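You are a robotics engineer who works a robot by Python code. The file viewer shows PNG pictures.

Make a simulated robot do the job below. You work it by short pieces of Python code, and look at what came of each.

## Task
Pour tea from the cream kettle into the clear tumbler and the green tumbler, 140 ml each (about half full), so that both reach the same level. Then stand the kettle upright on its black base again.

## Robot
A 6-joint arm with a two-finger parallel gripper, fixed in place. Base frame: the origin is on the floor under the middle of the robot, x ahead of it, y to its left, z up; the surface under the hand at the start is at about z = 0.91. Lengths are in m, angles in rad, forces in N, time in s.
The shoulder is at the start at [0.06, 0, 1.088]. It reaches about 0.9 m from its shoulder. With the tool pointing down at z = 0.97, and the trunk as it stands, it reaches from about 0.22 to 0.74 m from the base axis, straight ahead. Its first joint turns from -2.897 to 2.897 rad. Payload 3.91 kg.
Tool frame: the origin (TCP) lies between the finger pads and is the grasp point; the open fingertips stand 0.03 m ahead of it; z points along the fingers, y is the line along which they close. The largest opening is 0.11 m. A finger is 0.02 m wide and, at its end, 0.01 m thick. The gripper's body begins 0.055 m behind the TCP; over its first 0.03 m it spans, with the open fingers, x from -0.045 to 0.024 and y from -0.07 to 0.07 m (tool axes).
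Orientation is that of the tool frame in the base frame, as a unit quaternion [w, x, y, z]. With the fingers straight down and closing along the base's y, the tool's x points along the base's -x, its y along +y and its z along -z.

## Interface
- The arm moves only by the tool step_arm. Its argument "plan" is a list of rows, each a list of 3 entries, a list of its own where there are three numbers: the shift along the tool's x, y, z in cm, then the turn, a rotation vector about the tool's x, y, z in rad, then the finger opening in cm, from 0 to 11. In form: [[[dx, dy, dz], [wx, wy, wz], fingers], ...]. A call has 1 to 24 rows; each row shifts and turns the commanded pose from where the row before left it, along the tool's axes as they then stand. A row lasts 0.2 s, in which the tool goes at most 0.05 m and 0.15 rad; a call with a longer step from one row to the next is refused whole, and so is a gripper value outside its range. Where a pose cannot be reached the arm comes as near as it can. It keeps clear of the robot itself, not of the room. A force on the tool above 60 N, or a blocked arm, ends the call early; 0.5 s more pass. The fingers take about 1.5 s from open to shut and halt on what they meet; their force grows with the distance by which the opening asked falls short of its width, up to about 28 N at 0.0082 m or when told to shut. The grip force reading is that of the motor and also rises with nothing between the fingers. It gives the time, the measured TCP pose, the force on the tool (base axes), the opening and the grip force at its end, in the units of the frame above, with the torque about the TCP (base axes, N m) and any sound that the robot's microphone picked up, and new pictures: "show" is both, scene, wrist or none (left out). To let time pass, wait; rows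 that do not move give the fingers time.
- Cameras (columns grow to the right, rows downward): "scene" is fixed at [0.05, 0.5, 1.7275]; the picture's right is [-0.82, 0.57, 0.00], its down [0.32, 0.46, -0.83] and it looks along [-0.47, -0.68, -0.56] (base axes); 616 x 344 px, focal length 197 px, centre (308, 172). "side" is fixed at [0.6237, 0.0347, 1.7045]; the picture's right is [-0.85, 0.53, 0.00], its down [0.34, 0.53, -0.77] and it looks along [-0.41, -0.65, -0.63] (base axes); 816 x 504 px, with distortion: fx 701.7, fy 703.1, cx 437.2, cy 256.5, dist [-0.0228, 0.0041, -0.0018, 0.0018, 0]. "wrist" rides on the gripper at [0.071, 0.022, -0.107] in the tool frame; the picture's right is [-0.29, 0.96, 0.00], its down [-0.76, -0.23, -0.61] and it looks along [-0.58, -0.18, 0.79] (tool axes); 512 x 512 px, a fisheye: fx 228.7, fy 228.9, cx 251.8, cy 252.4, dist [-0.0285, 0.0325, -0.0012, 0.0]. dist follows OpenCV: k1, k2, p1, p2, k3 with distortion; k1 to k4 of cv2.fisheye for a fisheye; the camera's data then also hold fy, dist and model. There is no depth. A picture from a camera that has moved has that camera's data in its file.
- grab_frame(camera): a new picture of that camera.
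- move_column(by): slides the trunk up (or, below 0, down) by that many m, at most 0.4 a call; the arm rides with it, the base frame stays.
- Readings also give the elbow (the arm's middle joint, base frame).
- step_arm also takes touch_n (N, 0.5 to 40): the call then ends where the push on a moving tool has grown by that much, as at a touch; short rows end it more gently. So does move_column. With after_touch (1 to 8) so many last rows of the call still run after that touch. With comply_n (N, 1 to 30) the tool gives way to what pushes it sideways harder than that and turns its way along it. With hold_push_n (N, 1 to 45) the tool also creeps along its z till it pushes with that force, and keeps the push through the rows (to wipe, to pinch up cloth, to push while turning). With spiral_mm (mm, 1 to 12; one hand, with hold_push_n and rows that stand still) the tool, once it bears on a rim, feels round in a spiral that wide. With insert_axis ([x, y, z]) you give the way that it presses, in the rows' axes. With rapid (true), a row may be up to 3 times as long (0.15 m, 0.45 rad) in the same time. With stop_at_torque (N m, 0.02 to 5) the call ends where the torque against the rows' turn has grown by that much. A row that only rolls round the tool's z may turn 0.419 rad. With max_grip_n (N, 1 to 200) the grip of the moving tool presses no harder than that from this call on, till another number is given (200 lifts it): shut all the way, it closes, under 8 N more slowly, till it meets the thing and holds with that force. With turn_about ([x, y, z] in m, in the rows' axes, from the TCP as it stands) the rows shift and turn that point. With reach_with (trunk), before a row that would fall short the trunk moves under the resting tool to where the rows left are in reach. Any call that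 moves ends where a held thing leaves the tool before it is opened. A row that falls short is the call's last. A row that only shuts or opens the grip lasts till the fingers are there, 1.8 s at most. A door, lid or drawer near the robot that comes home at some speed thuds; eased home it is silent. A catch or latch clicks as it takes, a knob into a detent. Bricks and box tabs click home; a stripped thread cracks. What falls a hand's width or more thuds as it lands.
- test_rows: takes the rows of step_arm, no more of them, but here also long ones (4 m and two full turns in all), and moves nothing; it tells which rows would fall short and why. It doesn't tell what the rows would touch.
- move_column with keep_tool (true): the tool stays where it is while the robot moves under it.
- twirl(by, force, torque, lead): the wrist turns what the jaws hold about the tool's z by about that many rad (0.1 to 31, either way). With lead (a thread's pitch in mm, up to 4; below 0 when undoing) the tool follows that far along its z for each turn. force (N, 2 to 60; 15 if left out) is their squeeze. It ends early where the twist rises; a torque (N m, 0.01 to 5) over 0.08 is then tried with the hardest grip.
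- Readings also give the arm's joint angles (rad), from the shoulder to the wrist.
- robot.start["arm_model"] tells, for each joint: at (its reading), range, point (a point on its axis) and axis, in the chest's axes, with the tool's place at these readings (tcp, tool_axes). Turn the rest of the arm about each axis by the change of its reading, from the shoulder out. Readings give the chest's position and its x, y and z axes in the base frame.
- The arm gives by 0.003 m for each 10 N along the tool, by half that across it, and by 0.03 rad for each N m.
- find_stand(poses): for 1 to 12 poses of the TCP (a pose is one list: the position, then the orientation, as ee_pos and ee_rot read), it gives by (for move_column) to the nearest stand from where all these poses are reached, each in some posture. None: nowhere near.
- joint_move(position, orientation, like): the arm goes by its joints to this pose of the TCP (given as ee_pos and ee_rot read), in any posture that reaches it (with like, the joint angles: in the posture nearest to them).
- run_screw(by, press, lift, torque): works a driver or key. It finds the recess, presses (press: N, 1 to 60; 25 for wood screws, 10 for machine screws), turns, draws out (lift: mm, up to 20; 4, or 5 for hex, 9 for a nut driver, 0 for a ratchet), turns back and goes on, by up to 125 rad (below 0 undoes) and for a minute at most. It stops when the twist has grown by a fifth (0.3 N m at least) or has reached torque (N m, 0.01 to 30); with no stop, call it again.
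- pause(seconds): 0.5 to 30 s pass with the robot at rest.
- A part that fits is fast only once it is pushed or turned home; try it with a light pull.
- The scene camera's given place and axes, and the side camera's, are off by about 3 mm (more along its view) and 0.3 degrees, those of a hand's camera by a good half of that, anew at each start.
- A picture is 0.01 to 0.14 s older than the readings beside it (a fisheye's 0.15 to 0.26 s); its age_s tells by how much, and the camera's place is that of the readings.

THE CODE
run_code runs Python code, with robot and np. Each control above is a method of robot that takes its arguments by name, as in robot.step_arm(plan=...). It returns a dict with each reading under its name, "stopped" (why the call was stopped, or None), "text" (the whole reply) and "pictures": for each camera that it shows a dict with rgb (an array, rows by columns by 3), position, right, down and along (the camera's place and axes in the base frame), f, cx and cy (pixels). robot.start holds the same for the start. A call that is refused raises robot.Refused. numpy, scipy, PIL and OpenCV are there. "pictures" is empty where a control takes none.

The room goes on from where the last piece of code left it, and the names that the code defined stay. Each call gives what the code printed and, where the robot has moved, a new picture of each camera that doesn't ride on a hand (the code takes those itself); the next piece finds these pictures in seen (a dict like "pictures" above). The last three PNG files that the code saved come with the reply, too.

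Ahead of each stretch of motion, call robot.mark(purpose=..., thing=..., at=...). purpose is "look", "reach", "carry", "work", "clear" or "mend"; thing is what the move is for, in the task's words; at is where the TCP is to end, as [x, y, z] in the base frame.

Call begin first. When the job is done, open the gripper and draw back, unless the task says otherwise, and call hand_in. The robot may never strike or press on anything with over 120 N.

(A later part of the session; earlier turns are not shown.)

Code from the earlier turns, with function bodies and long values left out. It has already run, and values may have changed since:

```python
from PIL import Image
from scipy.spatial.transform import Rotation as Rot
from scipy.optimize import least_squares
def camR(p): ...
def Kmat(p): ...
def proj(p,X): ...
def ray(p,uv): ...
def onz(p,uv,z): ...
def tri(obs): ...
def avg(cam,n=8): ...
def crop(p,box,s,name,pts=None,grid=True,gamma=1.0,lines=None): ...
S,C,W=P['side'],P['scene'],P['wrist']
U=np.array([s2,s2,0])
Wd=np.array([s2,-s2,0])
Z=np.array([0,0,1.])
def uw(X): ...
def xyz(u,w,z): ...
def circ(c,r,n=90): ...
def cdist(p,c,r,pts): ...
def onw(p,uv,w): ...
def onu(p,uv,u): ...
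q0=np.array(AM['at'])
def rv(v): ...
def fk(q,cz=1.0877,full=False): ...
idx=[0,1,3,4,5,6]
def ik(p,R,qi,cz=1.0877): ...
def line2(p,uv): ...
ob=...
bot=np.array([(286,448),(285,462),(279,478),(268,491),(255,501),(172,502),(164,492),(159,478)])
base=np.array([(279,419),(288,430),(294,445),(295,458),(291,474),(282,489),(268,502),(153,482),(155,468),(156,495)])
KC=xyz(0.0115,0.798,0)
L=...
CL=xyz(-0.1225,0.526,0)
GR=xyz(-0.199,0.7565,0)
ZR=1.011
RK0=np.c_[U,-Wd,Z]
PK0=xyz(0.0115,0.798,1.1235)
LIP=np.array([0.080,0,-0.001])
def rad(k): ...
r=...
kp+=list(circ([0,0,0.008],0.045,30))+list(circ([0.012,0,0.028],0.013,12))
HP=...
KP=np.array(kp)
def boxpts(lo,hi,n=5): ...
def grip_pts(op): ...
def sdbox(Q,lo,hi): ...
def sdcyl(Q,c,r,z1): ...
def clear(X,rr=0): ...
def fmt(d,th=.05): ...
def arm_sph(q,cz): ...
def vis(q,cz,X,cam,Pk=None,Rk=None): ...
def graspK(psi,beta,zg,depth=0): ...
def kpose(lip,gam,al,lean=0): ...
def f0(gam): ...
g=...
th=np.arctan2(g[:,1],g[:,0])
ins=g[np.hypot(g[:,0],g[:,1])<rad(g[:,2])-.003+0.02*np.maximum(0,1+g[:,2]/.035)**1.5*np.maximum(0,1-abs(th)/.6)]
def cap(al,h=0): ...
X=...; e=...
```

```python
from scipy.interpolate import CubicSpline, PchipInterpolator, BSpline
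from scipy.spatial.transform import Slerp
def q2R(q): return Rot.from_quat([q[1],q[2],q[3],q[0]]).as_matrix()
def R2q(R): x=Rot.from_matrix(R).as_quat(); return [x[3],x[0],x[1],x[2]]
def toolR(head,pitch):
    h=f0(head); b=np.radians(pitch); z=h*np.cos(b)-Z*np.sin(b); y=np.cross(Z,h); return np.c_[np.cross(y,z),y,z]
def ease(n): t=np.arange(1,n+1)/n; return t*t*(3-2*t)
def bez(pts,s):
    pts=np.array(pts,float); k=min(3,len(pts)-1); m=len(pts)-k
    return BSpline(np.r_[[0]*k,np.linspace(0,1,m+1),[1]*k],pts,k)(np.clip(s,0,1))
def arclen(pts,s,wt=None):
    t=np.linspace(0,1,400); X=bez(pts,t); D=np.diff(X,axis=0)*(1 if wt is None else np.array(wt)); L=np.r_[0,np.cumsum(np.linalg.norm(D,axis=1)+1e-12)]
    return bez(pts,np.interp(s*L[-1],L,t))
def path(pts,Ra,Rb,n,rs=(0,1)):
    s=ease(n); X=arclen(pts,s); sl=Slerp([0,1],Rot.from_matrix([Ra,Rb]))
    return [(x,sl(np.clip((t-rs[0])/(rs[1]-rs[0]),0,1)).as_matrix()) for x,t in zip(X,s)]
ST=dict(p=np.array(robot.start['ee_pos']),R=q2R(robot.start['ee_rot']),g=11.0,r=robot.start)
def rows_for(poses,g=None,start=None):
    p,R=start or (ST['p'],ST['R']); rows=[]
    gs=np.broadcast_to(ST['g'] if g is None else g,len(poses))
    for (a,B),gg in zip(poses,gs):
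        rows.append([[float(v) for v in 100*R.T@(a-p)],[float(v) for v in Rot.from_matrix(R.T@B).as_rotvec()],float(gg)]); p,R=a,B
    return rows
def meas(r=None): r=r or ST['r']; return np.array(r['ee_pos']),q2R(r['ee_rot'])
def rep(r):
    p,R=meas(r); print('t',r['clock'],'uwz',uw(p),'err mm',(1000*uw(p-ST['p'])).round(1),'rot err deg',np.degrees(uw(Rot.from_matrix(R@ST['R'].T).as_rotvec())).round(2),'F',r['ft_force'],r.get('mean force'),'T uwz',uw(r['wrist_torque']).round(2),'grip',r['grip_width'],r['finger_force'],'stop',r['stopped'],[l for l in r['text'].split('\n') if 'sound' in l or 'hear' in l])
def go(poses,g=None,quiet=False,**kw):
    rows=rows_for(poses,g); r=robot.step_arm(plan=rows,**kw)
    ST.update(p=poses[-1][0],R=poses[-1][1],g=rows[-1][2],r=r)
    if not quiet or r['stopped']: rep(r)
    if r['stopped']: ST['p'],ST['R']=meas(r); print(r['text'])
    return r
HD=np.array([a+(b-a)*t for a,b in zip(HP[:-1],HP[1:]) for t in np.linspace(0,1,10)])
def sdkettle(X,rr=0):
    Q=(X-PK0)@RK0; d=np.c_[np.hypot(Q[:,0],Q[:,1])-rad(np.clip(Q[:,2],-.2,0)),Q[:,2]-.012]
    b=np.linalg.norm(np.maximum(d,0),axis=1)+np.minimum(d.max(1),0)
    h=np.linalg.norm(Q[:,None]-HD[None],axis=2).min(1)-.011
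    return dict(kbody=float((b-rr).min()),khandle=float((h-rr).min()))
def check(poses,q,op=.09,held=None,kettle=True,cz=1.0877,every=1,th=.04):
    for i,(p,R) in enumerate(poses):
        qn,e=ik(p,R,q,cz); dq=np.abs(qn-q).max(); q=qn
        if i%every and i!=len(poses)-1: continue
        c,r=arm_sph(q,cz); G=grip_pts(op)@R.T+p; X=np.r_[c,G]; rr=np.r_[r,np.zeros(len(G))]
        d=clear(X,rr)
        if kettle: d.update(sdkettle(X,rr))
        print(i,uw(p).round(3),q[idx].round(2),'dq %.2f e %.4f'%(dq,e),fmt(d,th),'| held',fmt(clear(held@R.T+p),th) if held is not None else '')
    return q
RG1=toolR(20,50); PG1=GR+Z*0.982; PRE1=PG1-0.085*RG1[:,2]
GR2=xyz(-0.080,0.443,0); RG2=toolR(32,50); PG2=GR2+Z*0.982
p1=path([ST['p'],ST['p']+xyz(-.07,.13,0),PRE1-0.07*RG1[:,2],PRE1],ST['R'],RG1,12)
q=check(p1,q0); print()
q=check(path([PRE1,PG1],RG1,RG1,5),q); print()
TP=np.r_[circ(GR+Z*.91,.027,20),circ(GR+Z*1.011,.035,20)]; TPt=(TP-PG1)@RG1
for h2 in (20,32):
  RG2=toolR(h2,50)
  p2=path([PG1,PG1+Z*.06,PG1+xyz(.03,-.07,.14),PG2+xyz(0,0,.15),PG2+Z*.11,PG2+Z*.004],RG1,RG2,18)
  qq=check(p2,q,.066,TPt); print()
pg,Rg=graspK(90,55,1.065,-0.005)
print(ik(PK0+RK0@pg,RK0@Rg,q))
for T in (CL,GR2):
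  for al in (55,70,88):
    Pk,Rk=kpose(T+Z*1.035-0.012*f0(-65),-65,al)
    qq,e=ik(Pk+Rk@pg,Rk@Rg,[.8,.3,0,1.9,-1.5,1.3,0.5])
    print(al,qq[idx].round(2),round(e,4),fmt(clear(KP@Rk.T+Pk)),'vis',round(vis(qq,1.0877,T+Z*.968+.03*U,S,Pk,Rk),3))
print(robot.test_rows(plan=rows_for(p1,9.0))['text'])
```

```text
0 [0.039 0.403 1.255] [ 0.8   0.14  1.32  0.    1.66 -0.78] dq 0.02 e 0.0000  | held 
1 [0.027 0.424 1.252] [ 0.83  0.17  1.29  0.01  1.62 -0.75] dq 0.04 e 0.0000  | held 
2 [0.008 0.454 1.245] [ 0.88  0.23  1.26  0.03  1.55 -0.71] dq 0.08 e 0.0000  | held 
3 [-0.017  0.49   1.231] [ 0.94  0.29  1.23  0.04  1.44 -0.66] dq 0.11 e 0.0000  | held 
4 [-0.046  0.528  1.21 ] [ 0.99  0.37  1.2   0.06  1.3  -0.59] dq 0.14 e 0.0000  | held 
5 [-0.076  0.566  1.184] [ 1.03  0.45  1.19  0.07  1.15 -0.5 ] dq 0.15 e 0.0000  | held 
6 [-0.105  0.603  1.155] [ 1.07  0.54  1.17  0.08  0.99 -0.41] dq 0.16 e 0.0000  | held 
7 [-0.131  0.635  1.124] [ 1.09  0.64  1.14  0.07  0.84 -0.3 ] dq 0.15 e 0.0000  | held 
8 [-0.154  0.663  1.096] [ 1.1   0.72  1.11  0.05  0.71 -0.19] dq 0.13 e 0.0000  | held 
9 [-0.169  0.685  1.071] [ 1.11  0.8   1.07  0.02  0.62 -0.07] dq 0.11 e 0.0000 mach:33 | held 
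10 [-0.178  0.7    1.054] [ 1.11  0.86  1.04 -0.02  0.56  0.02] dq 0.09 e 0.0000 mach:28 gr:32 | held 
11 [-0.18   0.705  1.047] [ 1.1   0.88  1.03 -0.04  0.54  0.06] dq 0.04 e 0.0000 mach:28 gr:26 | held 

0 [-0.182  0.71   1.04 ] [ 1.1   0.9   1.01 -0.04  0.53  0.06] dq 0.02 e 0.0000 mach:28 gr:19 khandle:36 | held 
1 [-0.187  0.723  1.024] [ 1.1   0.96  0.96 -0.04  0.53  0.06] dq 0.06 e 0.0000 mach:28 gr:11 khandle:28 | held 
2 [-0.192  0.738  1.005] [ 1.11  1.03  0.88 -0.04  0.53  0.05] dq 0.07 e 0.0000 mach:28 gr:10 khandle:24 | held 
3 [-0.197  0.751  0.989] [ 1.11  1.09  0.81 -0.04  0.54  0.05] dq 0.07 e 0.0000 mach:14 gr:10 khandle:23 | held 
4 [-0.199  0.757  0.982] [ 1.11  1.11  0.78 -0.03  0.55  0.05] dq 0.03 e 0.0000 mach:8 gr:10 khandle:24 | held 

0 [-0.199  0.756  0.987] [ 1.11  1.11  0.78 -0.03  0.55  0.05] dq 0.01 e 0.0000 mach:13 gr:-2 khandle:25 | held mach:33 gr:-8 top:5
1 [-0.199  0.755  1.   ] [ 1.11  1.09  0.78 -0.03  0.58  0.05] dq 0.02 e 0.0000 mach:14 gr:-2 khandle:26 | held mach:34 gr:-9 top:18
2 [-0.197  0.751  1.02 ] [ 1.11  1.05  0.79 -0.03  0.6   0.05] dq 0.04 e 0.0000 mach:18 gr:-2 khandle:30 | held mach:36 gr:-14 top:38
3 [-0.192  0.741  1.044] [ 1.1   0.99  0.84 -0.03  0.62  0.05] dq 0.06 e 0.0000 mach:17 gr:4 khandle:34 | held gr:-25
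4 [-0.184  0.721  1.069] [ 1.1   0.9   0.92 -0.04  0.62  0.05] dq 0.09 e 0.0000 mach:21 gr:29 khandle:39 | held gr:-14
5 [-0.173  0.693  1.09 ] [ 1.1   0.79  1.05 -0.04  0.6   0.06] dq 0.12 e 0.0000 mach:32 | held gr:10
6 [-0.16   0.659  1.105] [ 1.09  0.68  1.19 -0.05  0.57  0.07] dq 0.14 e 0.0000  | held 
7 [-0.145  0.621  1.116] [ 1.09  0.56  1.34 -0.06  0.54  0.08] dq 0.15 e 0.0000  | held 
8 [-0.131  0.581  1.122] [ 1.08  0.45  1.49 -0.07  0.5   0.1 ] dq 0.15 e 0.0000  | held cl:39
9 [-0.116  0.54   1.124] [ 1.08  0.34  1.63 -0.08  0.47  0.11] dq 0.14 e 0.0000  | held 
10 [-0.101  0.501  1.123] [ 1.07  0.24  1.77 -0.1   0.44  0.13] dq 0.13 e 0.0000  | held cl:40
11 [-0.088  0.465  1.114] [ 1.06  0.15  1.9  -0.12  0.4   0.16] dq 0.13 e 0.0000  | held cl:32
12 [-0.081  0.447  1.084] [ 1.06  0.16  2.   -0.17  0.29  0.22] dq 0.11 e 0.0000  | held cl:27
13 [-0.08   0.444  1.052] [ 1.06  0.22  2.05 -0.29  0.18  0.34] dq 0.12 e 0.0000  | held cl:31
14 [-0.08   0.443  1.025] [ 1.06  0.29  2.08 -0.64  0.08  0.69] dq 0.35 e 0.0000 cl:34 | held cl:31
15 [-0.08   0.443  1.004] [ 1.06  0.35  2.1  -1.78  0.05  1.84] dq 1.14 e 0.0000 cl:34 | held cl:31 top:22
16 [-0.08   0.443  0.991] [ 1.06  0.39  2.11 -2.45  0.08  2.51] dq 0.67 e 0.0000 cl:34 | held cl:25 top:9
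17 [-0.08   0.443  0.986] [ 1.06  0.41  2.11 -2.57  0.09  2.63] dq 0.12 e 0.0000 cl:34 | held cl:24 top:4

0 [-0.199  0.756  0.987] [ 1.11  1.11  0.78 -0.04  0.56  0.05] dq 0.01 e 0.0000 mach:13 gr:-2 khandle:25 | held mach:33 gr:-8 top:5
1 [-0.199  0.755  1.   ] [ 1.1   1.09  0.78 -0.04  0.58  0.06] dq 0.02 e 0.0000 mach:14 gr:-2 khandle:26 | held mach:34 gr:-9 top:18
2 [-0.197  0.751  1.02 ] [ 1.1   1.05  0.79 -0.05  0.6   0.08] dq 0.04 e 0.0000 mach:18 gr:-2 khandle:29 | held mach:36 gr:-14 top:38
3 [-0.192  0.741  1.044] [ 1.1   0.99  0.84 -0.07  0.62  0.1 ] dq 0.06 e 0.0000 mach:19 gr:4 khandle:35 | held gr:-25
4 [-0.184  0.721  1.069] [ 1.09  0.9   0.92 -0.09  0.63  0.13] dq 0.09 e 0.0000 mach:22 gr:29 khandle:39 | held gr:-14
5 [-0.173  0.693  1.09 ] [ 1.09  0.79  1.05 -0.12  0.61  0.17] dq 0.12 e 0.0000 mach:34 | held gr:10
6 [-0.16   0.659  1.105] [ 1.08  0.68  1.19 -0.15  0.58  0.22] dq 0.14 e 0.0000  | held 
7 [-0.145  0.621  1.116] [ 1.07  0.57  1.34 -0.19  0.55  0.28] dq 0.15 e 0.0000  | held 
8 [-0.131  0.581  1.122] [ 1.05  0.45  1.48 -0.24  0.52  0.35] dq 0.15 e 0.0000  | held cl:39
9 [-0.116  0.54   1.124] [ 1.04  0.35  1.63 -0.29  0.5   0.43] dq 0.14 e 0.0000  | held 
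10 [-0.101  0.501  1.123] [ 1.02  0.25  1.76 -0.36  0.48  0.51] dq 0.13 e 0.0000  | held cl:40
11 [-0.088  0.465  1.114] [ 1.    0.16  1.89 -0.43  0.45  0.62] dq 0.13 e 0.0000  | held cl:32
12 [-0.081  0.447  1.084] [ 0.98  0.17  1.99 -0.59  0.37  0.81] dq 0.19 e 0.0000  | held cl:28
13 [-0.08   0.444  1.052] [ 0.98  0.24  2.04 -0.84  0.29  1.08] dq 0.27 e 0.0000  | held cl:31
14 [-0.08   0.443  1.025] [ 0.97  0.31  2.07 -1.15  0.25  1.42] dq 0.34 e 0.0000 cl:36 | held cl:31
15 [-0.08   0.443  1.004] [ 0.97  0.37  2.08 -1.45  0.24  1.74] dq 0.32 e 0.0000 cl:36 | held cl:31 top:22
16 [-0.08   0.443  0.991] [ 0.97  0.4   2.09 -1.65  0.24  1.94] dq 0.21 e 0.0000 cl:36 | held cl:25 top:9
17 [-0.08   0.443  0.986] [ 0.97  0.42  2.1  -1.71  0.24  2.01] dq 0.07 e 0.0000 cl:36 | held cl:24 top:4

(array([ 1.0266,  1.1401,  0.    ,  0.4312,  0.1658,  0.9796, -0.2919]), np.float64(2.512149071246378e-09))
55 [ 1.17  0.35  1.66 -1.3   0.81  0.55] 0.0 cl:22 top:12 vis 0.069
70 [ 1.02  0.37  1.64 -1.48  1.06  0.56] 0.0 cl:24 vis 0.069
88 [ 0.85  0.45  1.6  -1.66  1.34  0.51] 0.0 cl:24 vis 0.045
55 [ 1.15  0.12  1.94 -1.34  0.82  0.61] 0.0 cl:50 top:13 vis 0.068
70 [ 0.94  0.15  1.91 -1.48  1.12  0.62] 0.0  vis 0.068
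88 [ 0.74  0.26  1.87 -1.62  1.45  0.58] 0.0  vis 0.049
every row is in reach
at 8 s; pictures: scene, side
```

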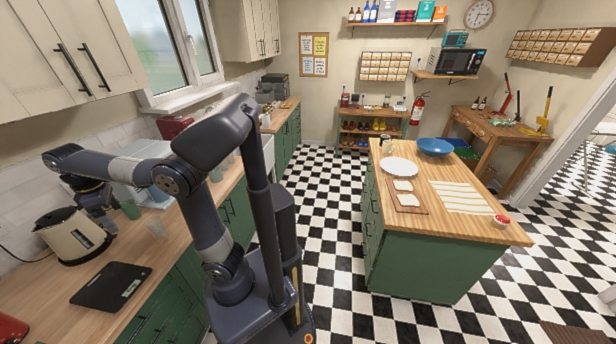

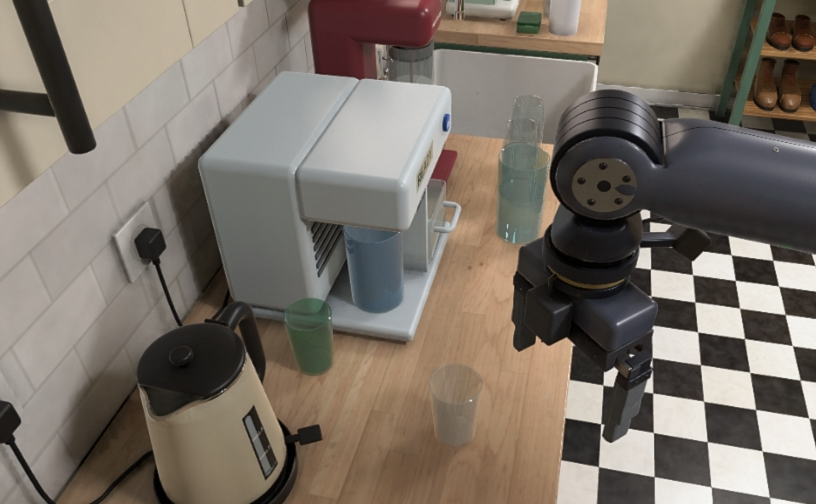

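```python
RG1=toolR(24,64); PG1=GR+Z*0.984; PRE1=PG1-0.075*RG1[:,2]+xyz(.004,-.004,0)
RG2=toolR(17,64); PG2=GR2+Z*0.984
p1=path([ST['p'],ST['p']+xyz(-.07,.12,0),PRE1+xyz(.05,-.07,.06),PRE1],ST['R'],RG1,14)
q=check(p1,q0); print()
q=check(path([PRE1,PG1],RG1,RG1,5),q); print()
TPt=(TP-PG1)@RG1
p2=path([PG1,PG1+Z*.025,PG1+xyz(.035,-.06,.09),PG1+xyz(.06,-.15,.14),PG2+xyz(0,0,.15),PG2+Z*.10,PG2+Z*.004],RG1,RG2,18)
qq=check(p2,q,.066,TPt)
print(max(np.linalg.norm(r[0]) for r in rows_for(p1)))
```

```text
0 [0.04  0.401 1.255] [ 0.79  0.14  1.33  0.    1.67 -0.78] dq 0.01 e 0.0000  | held 
1 [0.03  0.417 1.253] [ 0.82  0.17  1.29  0.01  1.65 -0.75] dq 0.03 e 0.0000  | held 
2 [0.016 0.441 1.249] [ 0.86  0.22  1.25  0.01  1.61 -0.72] dq 0.05 e 0.0000  | held 
3 [-0.003  0.47   1.239] [ 0.9   0.28  1.21  0.02  1.56 -0.67] dq 0.06 e 0.0000  | held 
4 [-0.025  0.503  1.224] [ 0.94  0.36  1.16  0.02  1.48 -0.6 ] dq 0.07 e 0.0000  | held 
5 [-0.048  0.537  1.204] [ 0.98  0.44  1.11  0.03  1.4  -0.51] dq 0.08 e 0.0000  | held 
6 [-0.073  0.572  1.18 ] [ 1.01  0.53  1.06  0.03  1.31 -0.42] dq 0.09 e 0.0000  | held 
7 [-0.096  0.605  1.154] [ 1.03  0.62  1.01  0.02  1.22 -0.32] dq 0.10 e 0.0000  | held 
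8 [-0.119  0.636  1.129] [ 1.05  0.72  0.94  0.01  1.15 -0.21] dq 0.11 e 0.0000  | held 
9 [-0.139  0.664  1.104] [ 1.07  0.81  0.87 -0.01  1.09 -0.11] dq 0.10 e 0.0000  | held 
10 [-0.156  0.687  1.083] [ 1.08  0.89  0.8  -0.02  1.05 -0.01] dq 0.09 e 0.0000  | held 
11 [-0.17   0.706  1.066] [ 1.08  0.96  0.73 -0.04  1.02  0.07] dq 0.08 e 0.0000 mach:31 gr:36 | held 
12 [-0.178  0.718  1.055] [ 1.09  1.01  0.67 -0.05  1.01  0.12] dq 0.05 e 0.0000 mach:24 gr:24 khandle:30 | held 
13 [-0.182  0.722  1.051] [ 1.09  1.03  0.65 -0.06  1.01  0.14] dq 0.02 e 0.0000 mach:22 gr:20 khandle:27 | held 

0 [-0.183  0.726  1.044] [ 1.09  1.05  0.64 -0.06  1.01  0.13] dq 0.02 e 0.0000 mach:21 gr:14 khandle:25 | held 
1 [-0.188  0.734  1.028] [ 1.09  1.1   0.59 -0.06  1.    0.13] dq 0.05 e 0.0000 mach:20 gr:9 khandle:23 | held 
2 [-0.193  0.745  1.008] [ 1.1   1.16  0.53 -0.06  1.    0.13] dq 0.06 e 0.0000 mach:21 gr:9 khandle:20 | held 
3 [-0.197  0.753  0.991] [ 1.1   1.21  0.47 -0.06  1.    0.13] dq 0.06 e 0.0000 mach:21 gr:10 khandle:15 | held 
4 [-0.199  0.757  0.984] [ 1.1   1.24  0.45 -0.05  1.01  0.12] dq 0.03 e 0.0000 mach:17 gr:10 khandle:14 | held 

0 [-0.199  0.756  0.988] [ 1.1   1.23  0.45 -0.05  1.01  0.12] dq 0.01 e 0.0000 mach:19 gr:-2 khandle:14 | held mach:34 gr:-8 top:4
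1 [-0.197  0.753  1.001] [ 1.1   1.2   0.47 -0.05  1.02  0.12] dq 0.03 e 0.0000 mach:23 gr:-2 khandle:15 | held mach:36 gr:-12 top:17
2 [-0.192  0.743  1.018] [ 1.1   1.14  0.53 -0.05  1.02  0.12] dq 0.07 e 0.0000 mach:18 gr:-3 khandle:21 | held gr:-23 top:34
3 [-0.183  0.728  1.037] [ 1.09  1.06  0.64 -0.05  0.99  0.12] dq 0.10 e 0.0000 mach:22 gr:1 khandle:35 | held gr:-29
4 [-0.173  0.706  1.058] [ 1.09  0.96  0.76 -0.05  0.97  0.11] dq 0.12 e 0.0000 mach:29 gr:25 | held gr:-5
5 [-0.162  0.68   1.079] [ 1.08  0.85  0.89 -0.05  0.95  0.11] dq 0.13 e 0.0000 mach:39 | held gr:23
6 [-0.151  0.648  1.098] [ 1.08  0.74  1.03 -0.04  0.92  0.1 ] dq 0.14 e 0.0000  | held 
7 [-0.139  0.612  1.113] [ 1.08  0.62  1.18 -0.04  0.89  0.09] dq 0.15 e 0.0000  | held cl:38
8 [-0.126  0.573  1.122] [ 1.08  0.51  1.32 -0.03  0.86  0.08] dq 0.15 e 0.0000  | held cl:37
9 [-0.112  0.533  1.126] [ 1.08  0.39  1.47 -0.03  0.83  0.07] dq 0.14 e 0.0000  | held 
10 [-0.099  0.495  1.125] [ 1.08  0.29  1.6  -0.03  0.79  0.06] dq 0.14 e 0.0000  | held 
11 [-0.086  0.46   1.114] [ 1.08  0.21  1.74 -0.02  0.74  0.05] dq 0.13 e 0.0000  | held cl:32
12 [-0.081  0.446  1.083] [ 1.08  0.22  1.84 -0.02  0.63  0.04] dq 0.11 e 0.0000  | held cl:28
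13 [-0.08   0.444  1.052] [ 1.08  0.27  1.89 -0.02  0.53  0.03] dq 0.10 e 0.0000  | held cl:31
14 [-0.08   0.443  1.025] [ 1.08  0.32  1.93 -0.01  0.44  0.02] dq 0.09 e 0.0000 cl:37 | held cl:31
15 [-0.08   0.443  1.005] [ 1.08  0.36  1.95 -0.01  0.38  0.01] dq 0.07 e 0.0000 cl:37 | held cl:31 top:21
16 [-0.08   0.443  0.993] [ 1.08  0.4   1.96 -0.    0.33  0.  ] dq 0.04 e 0.0000 cl:37 | held cl:25 top:9
17 [-0.08   0.443  0.988] [ 1.08  0.41  1.96 -0.    0.32  0.  ] dq 0.02 e 0.0000 cl:37 | held cl:24 top:4
4.8171308919397795
at 8 s; pictures: none, as the robot has not moved
```

```python
robot.mark(purpose='reach',thing='green tumbler',at=[float(v) for v in PG1])
r=go(p1,np.linspace(11,9,14))
print(r['joint angles'],r['chest position'])
W1=avg('wrist',6); S1=avg('side',4)
def tumb(c): return [circ(c+Z*ZR,.0343),circ(c+Z*.91,.027)]
L=tumb(GR)+tumb(CL)+[HP@RK0.T+PK0,circ(PK0,.0605)]
crop(W1,(0,0,512,512),3,'a.png',lines=L,gamma=.7)
```

```text
t 11.7 uwz [-0.1838  0.721   1.051 ] err mm [-2.2 -1.5 -0.4] rot err deg [ 0.18  0.13 -0.  ] F [-0.6, 0.1, -0.6] None T uwz [ 0.01  0.04 -0.02] grip 0.0889 0.1 stop None []
[1.093, 1.021, 0.0, 0.658, -0.056, 1.016, 0.131] [0.0009, -0.0018, 1.0883]
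at 12 s; pictures: scene, side, a.png
```

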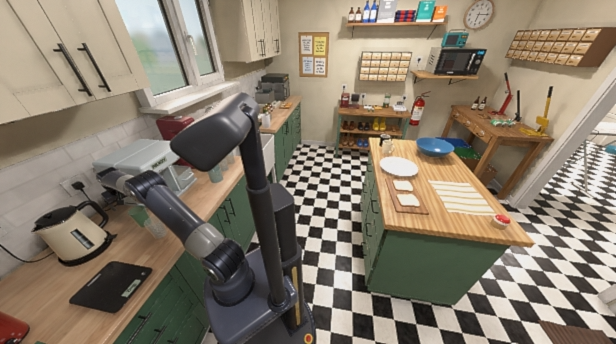

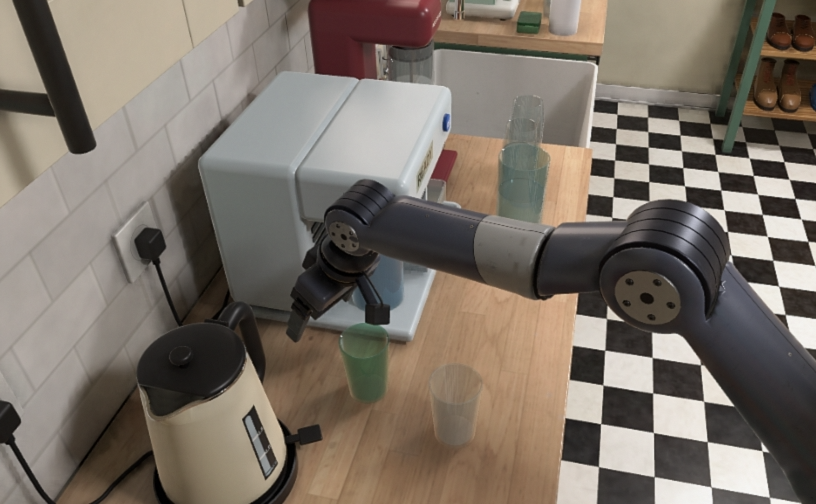

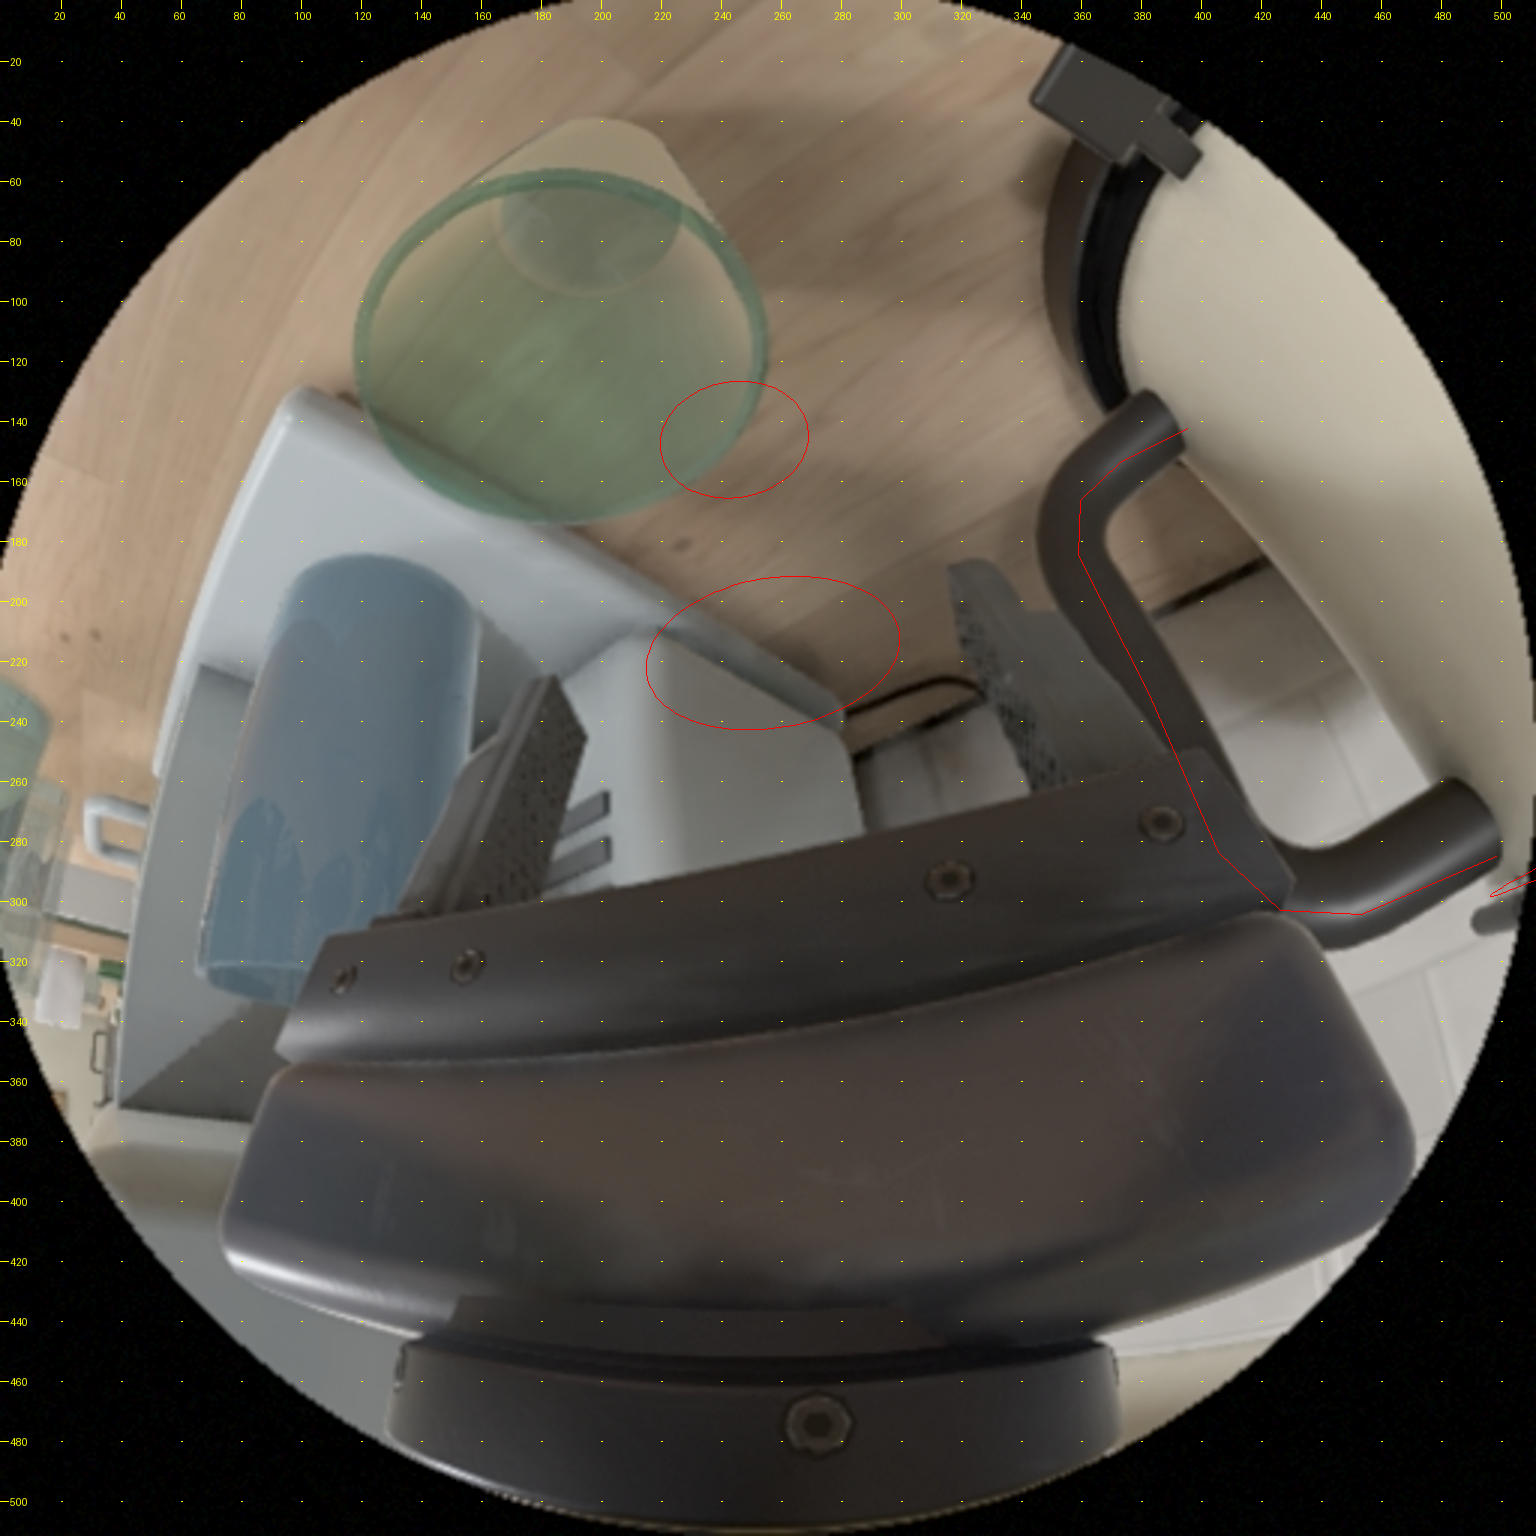

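```python
C1=avg('scene',6); S1=avg('side',8)
d=np.abs(S1['rgb'].astype(int)-S['rgb'].astype(int)).sum(2); Image.fromarray(np.clip(d*3,0,255).astype(np.uint8)).resize((1224,756)).save('a.png')
crop(S1,(270,280,500,460),6,'b.png')
crop(W1,(100,20,280,190),7,'c.png')
```

```text
at 12 s; pictures: a.png, b.png, c.png
```

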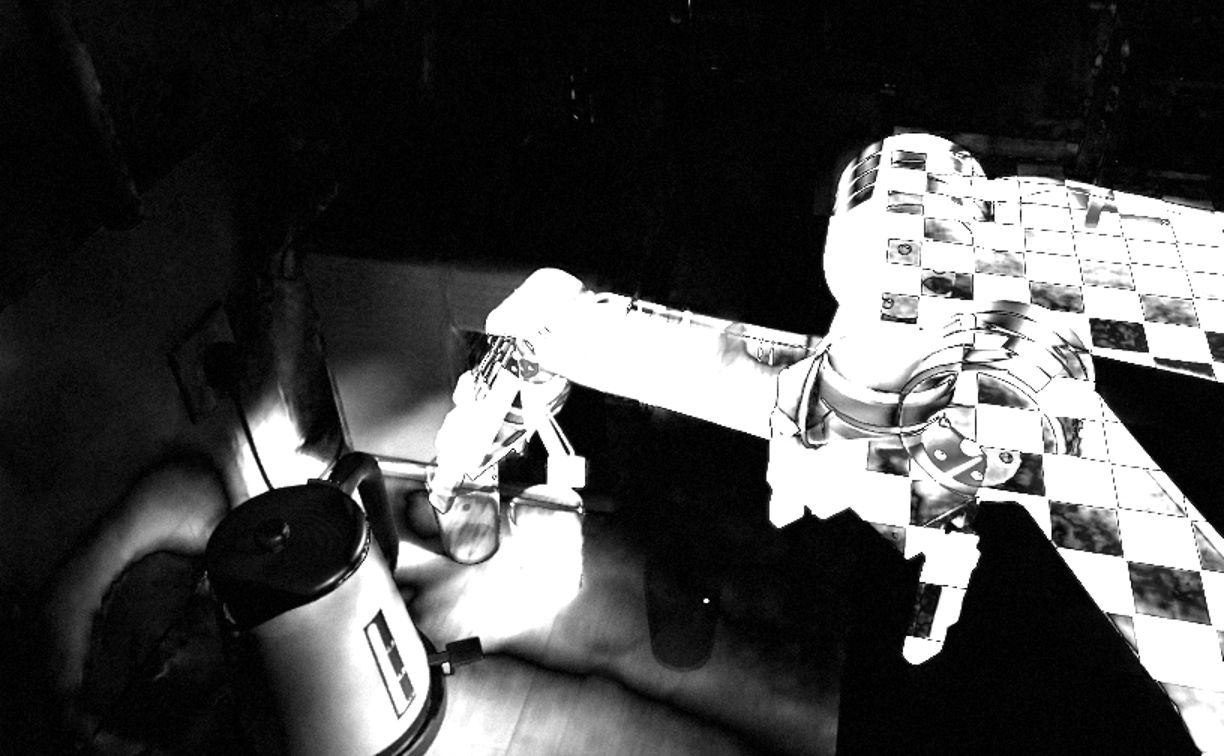

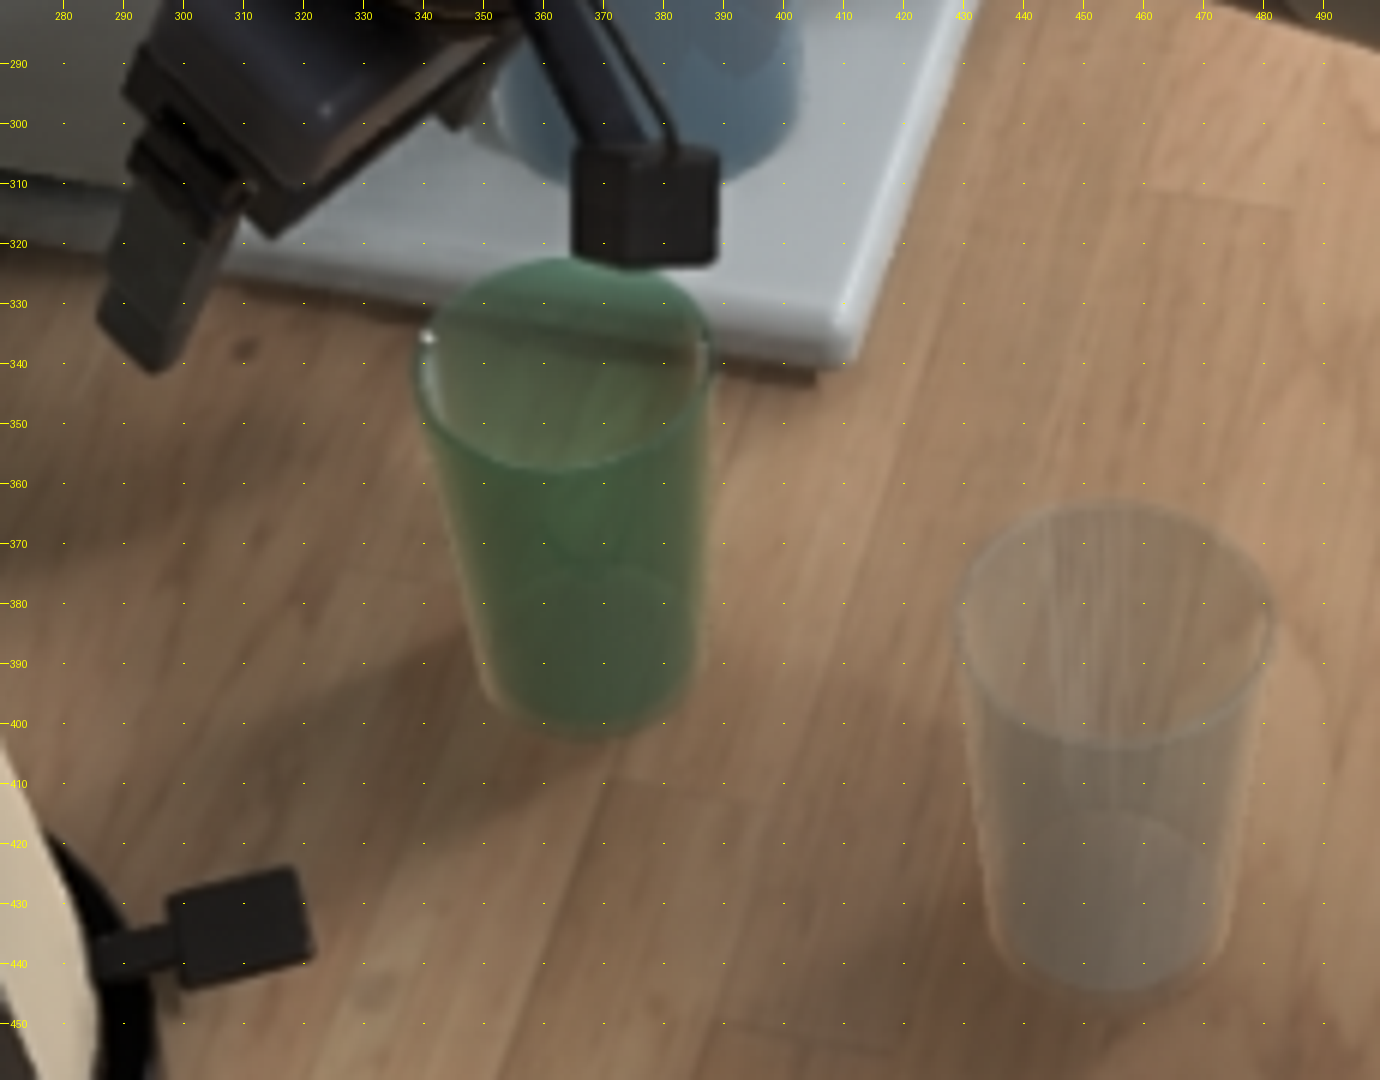

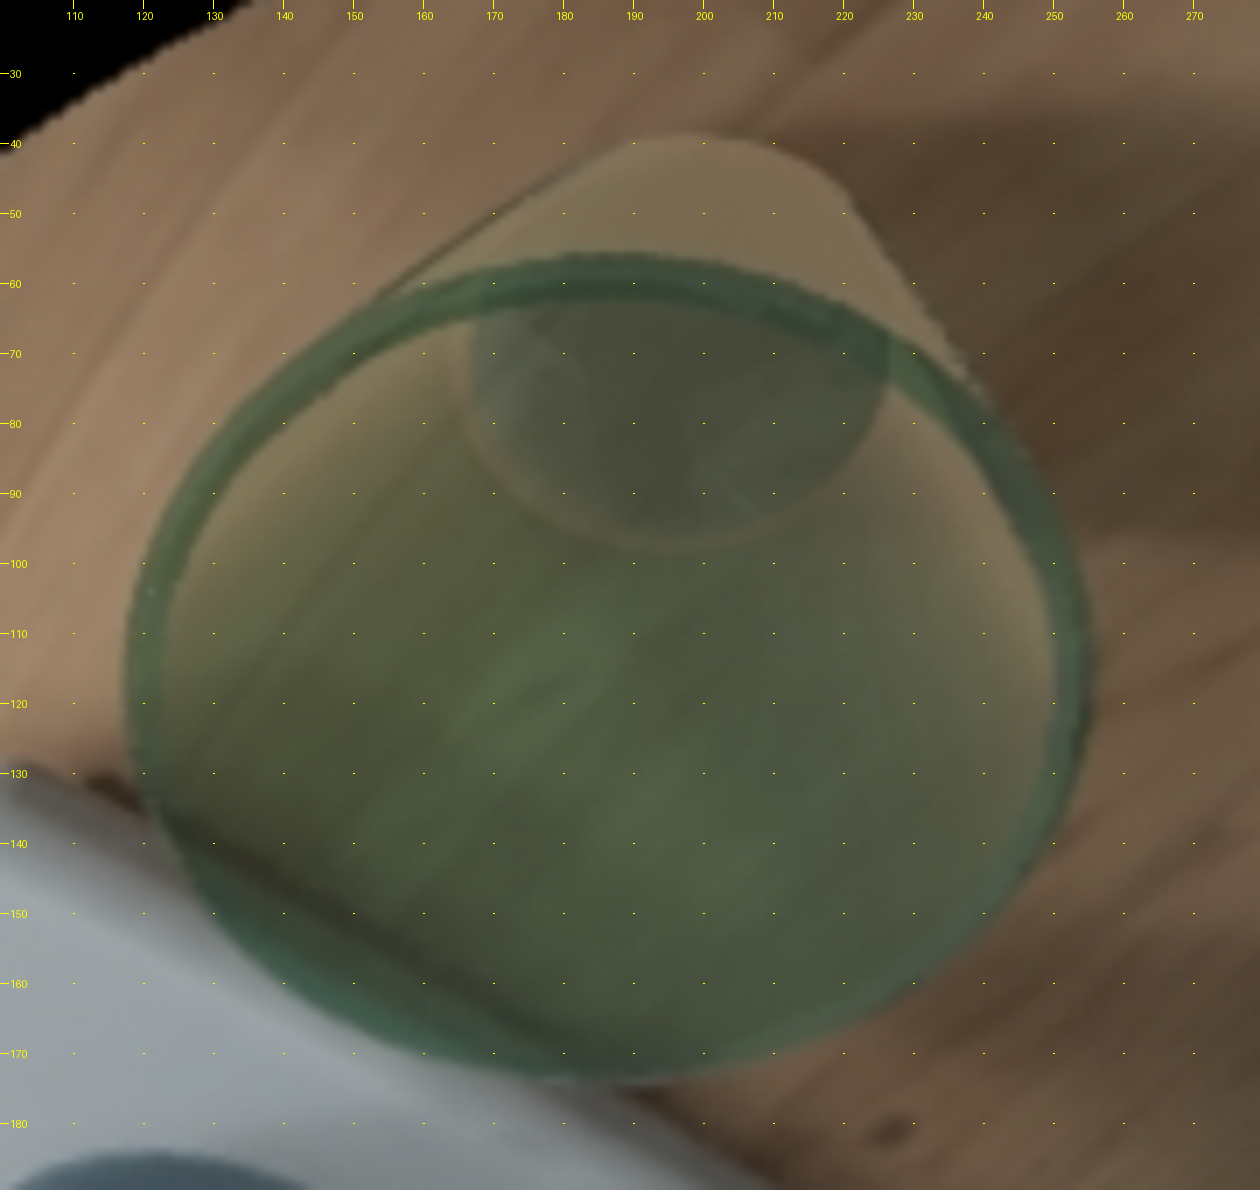

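```python
cv=lambda pts,x0,y0,s:np.array([(x/s+x0-.5,y/s+y0-.5) for x,y in pts])
wo=cv([(124,670),(150,530),(230,400),(380,298),(500,262),(620,253),(760,275),(900,335),(1010,435),(1075,550),(1096,670),(1070,810),(990,930),(850,1030),(720,1072),(600,1083),(450,1062),(300,1000),(190,895),(140,790)],100,20,7)
wi=cv([(165,660),(190,545),(270,430),(400,342),(520,305),(620,299),(750,322),(880,385),(980,480),(1040,580),(1057,680),(1030,810),(940,935),(800,1022)],100,20,7)
wb=cv([(470,360),(485,440),(540,500),(610,530),(680,538),(760,522),(830,478),(875,420),(891,350)],100,20,7)
wbo=cv([(630,143),(690,133),(750,139),(800,158),(845,193)],100,20,7)
sr=cv([(413,370),(430,320),(480,278),(560,257),(670,280),(705,320),(713,355),(690,410),(630,453),(555,470),(480,455),(430,415)],270,280,6)
sb=cv([(483,690),(510,722),(550,740),(590,744),(640,733),(680,705),(700,670)],270,280,6)
def f(x):
    cx,cy,zr,ro,ri,zt,rb,zb,dx,dy=x
    rbi=rb+(ro-rb)*(zb-zt)/(zr-zt)-(ro-ri)
    return np.r_[cdist(W1,[cx,cy,zr],ro,wo),cdist(W1,[cx,cy,zr],ri,wi),cdist(W1,[cx,cy,zb],rbi,wb),cdist(W1,[cx,cy,zt],rb,wbo),
       2*cdist(S1,[cx+dx-1,cy+dy-1,zr],ro,sr),2*cdist(S1,[cx+dx-1,cy+dy-1,zt],rb,sb),(dx-1)/.004*.4,(dy-1)/.004*.4]
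r=least_squares(f,[.355,-.585,1.01,.034,.032,.91,.027,.916,1,1],diff_step=1e-4); print(r.x,uw(r.x[:3]),r.fun.round(1))
GRo=GR.copy(); GR=np.array([r.x[0],r.x[1],0])
for psi,beta in ((90,0),(90,20),(90,35),(90,50)):
  pg,Rg=graspK(psi,beta,1.067); print(psi,beta)
  for gam in (-40,-25,-10,5,45):
   for al in (68,82):
    Pk,Rk=kpose(GR+Z*1.04-0.008*f0(gam),gam,al)
    qq,e=ik(Pk+Rk@pg,Rk@Rg,[.8,.6,0,1.3,-1.5,1.5,0.5])
    X=GR+Z*.968+.03*xyz(.93,-.37,0)
    print('   ',gam,al,qq[idx].round(2),round(e,4),fmt(clear(KP@Rk.T+Pk)),'vis',round(vis(qq,1.0877,X,S,Pk,Rk),3))
```

```text
[ 0.3475 -0.5836  1.0172  0.0337  0.0309  0.9137  0.0261  0.9242  1.0052  1.0026] [-0.1669  0.6584  1.0172] [ 0.6 -0.3 -1.2 -0.7 -0.3 -0.   0.1 -0.2 -0.  -0.   0.  -0.3 -0.4 -0.3  0.   0.3  0.7  0.2  0.2  0.5  0.6 -0.2 -0.4 -0.2 -0.2  0.   0.4  0.7  0.8
 -0.3 -0.5 -0.5 -0.5 -0.4  0.1 -0.7 -0.3  0.1  0.2  0.1  0.3  0.2  0.4  0.5  0.3  0.3  0.3  0.7 -0.   0.1  0.4  0.9 -0.2 -0.  -0.2  0.3  0.4  0.
  0.5  0.8 -1.5 -0.4  0.2  0.3  0.1 -0.1 -0.5  0.5  0.3]
90 0
    -40 68 [ 1.14  0.49  1.68 -2.35  0.77  1.32] 0.0 mach:-2 cl:46 gr:29 vis 0.065
    -40 82 [ 1.05  0.5   1.57 -2.17  0.77  0.9 ] 0.0 mach:-8 gr:29 vis 0.064
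    -25 68 [ 0.98  0.51  1.65 -1.96  1.06  1.07] 0.0 mach:13 cl:20 gr:29 vis 0.061
    -25 82 [ 0.92  0.55  1.49 -1.85  1.06  0.68] 0.0 mach:9 cl:41 gr:29 vis 0.061
    -10 68 [ 0.85  0.58  1.53 -1.7   1.36  0.94] 0.0 mach:29 cl:-4 gr:29 vis 0.051
    -10 82 [ 0.83  0.64  1.34 -1.66  1.37  0.56] 0.0 mach:27 cl:22 gr:29 vis 0.018
    5 68 [ 0.77  0.7   1.34 -1.53  1.66  0.85] 0.0 mach:42 cl:-19 gr:29 vis -0.011
    5 82 [ 0.78  0.77  1.11 -1.54  1.66  0.46] 0.0 mach:39 cl:10 gr:29 vis -0.012
    45 68 [ 0.71  0.93  0.88 -1.34  2.01  0.72] 0.0851 cl:-7 gr:29 vis -0.027
    45 82 [ 0.76  1.04  0.62 -1.49  2.01  0.26] 0.079 cl:20 gr:29 vis -0.005
90 20
    -40 68 [ 1.03  0.55  1.49 -1.75  0.97  0.84] 0.0 mach:-2 cl:46 gr:29 vis 0.065
    -40 82 [ 0.94  0.61  1.36 -1.74  1.08  0.56] 0.0 mach:-8 gr:29 vis 0.064
    -25 68 [ 0.92  0.6   1.4  -1.56  1.29  0.78] 0.0 mach:13 cl:20 gr:29 vis 0.059
    -25 82 [ 0.87  0.7   1.22 -1.58  1.39  0.47] 0.0 mach:9 cl:41 gr:29 vis 0.028
    -10 68 [ 0.85  0.7   1.24 -1.42  1.61  0.74] 0.0 mach:29 cl:-4 gr:29 vis 0.014
    -10 82 [ 0.83  0.81  1.01 -1.49  1.68  0.4 ] 0.0 mach:27 cl:22 gr:29 vis 0.018
    5 68 [ 0.81  0.82  1.02 -1.33  1.91  0.71] 0.0 mach:42 cl:-19 gr:29 vis 0.006
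    5 82 [ 0.81  0.96  0.74 -1.46  1.97  0.3 ] 0.0 mach:39 cl:10 gr:29 vis 0.021
    45 68 [ 0.76  0.88  0.86 -1.08  2.01  0.9 ] 0.1338 cl:-7 gr:29 vis -0.001
    45 82 [ 0.8   1.01  0.64 -1.37  2.01  0.35] 0.1425 cl:20 gr:29 vis -0.001
90 35
    -40 68 [ 0.98  0.64  1.29 -1.47  1.2   0.62] 0.0 mach:-2 cl:46 gr:29 vis 0.065
    -40 82 [ 0.91  0.73  1.15 -1.56  1.34  0.4 ] 0.0 mach:-8 gr:29 vis 0.046
    -25 68 [ 0.92  0.71  1.17 -1.36  1.51  0.62] 0.0 mach:13 cl:20 gr:29 vis 0.051
    -25 82 [ 0.87  0.83  0.96 -1.47  1.64  0.34] 0.0 mach:9 cl:41 gr:29 vis 0.04
    -10 68 [ 0.87  0.81  1.   -1.28  1.82  0.63] 0.0 mach:29 cl:-4 gr:29 vis 0.04
    -10 82 [ 0.85  0.97  0.72 -1.44  1.92  0.27] 0.0 mach:27 cl:22 gr:29 vis 0.04
    5 68 [ 0.85  0.87  0.88 -1.21  2.01  0.66] 0.0204 mach:42 cl:-19 gr:29 vis 0.04
    5 82 [ 0.84  0.99  0.66 -1.42  2.01  0.27] 0.0397 mach:39 cl:10 gr:29 vis 0.036
    45 68 [ 0.81  0.84  0.86 -0.78  2.01  1.14] 0.1629 cl:-7 gr:29 vis -0.001
    45 82 [ 0.83  0.95  0.7  -1.17  2.01  0.55] 0.1879 cl:20 gr:29 vis -0.001
90 50
    -40 68 [ 0.97  0.75  1.04 -1.3   1.46  0.46] 0.0 mach:-2 cl:46 gr:29 vis 0.065
    -40 82 [ 0.9   0.87  0.88 -1.46  1.61  0.27] 0.0 mach:-8 gr:29 vis 0.062
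    -25 68 [ 0.94  0.83  0.91 -1.24  1.76  0.49] 0.0 mach:13 cl:20 gr:29 vis 0.061
    -25 82 [ 0.89  0.99  0.65 -1.43  1.89  0.2 ] 0.0 mach:9 cl:41 gr:29 vis 0.056
    -10 68 [ 0.91  0.91  0.77 -1.18  2.01  0.54] 0.0074 mach:29 cl:-4 gr:29 vis 0.054
    -10 82 [ 0.88  1.02  0.59 -1.42  2.01  0.21] 0.032 mach:27 cl:22 gr:29 vis 0.053
    5 68 [ 0.89  0.86  0.86 -1.07  2.01  0.7 ] 0.0604 mach:42 cl:-19 gr:29 vis 0.04
    5 82 [ 0.87  0.98  0.67 -1.35  2.01  0.31] 0.0874 mach:39 cl:10 gr:29 vis 0.045
    45 68 [ 0.92  0.79  0.85 -0.32  2.01  1.51] 0.178 cl:-7 gr:29 vis -0.001
    45 82 [ 0.9   0.86  0.76 -0.71  2.01  1.  ] 0.2256 cl:20 gr:29 vis -0.001
at 12 s; pictures: none, as the robot has not moved
```

```python
crop(W1,(330,110,512,330),5,'a.png',gamma=.55)
crop(S1,(195,290,285,400),10,'b.png',gamma=.55)
crop(C1,(20,190,130,275),12,'c.png',gamma=.7,lines=[HP@RK0.T+PK0])
```

```text
at 12 s; pictures: a.png, b.png, c.png
```

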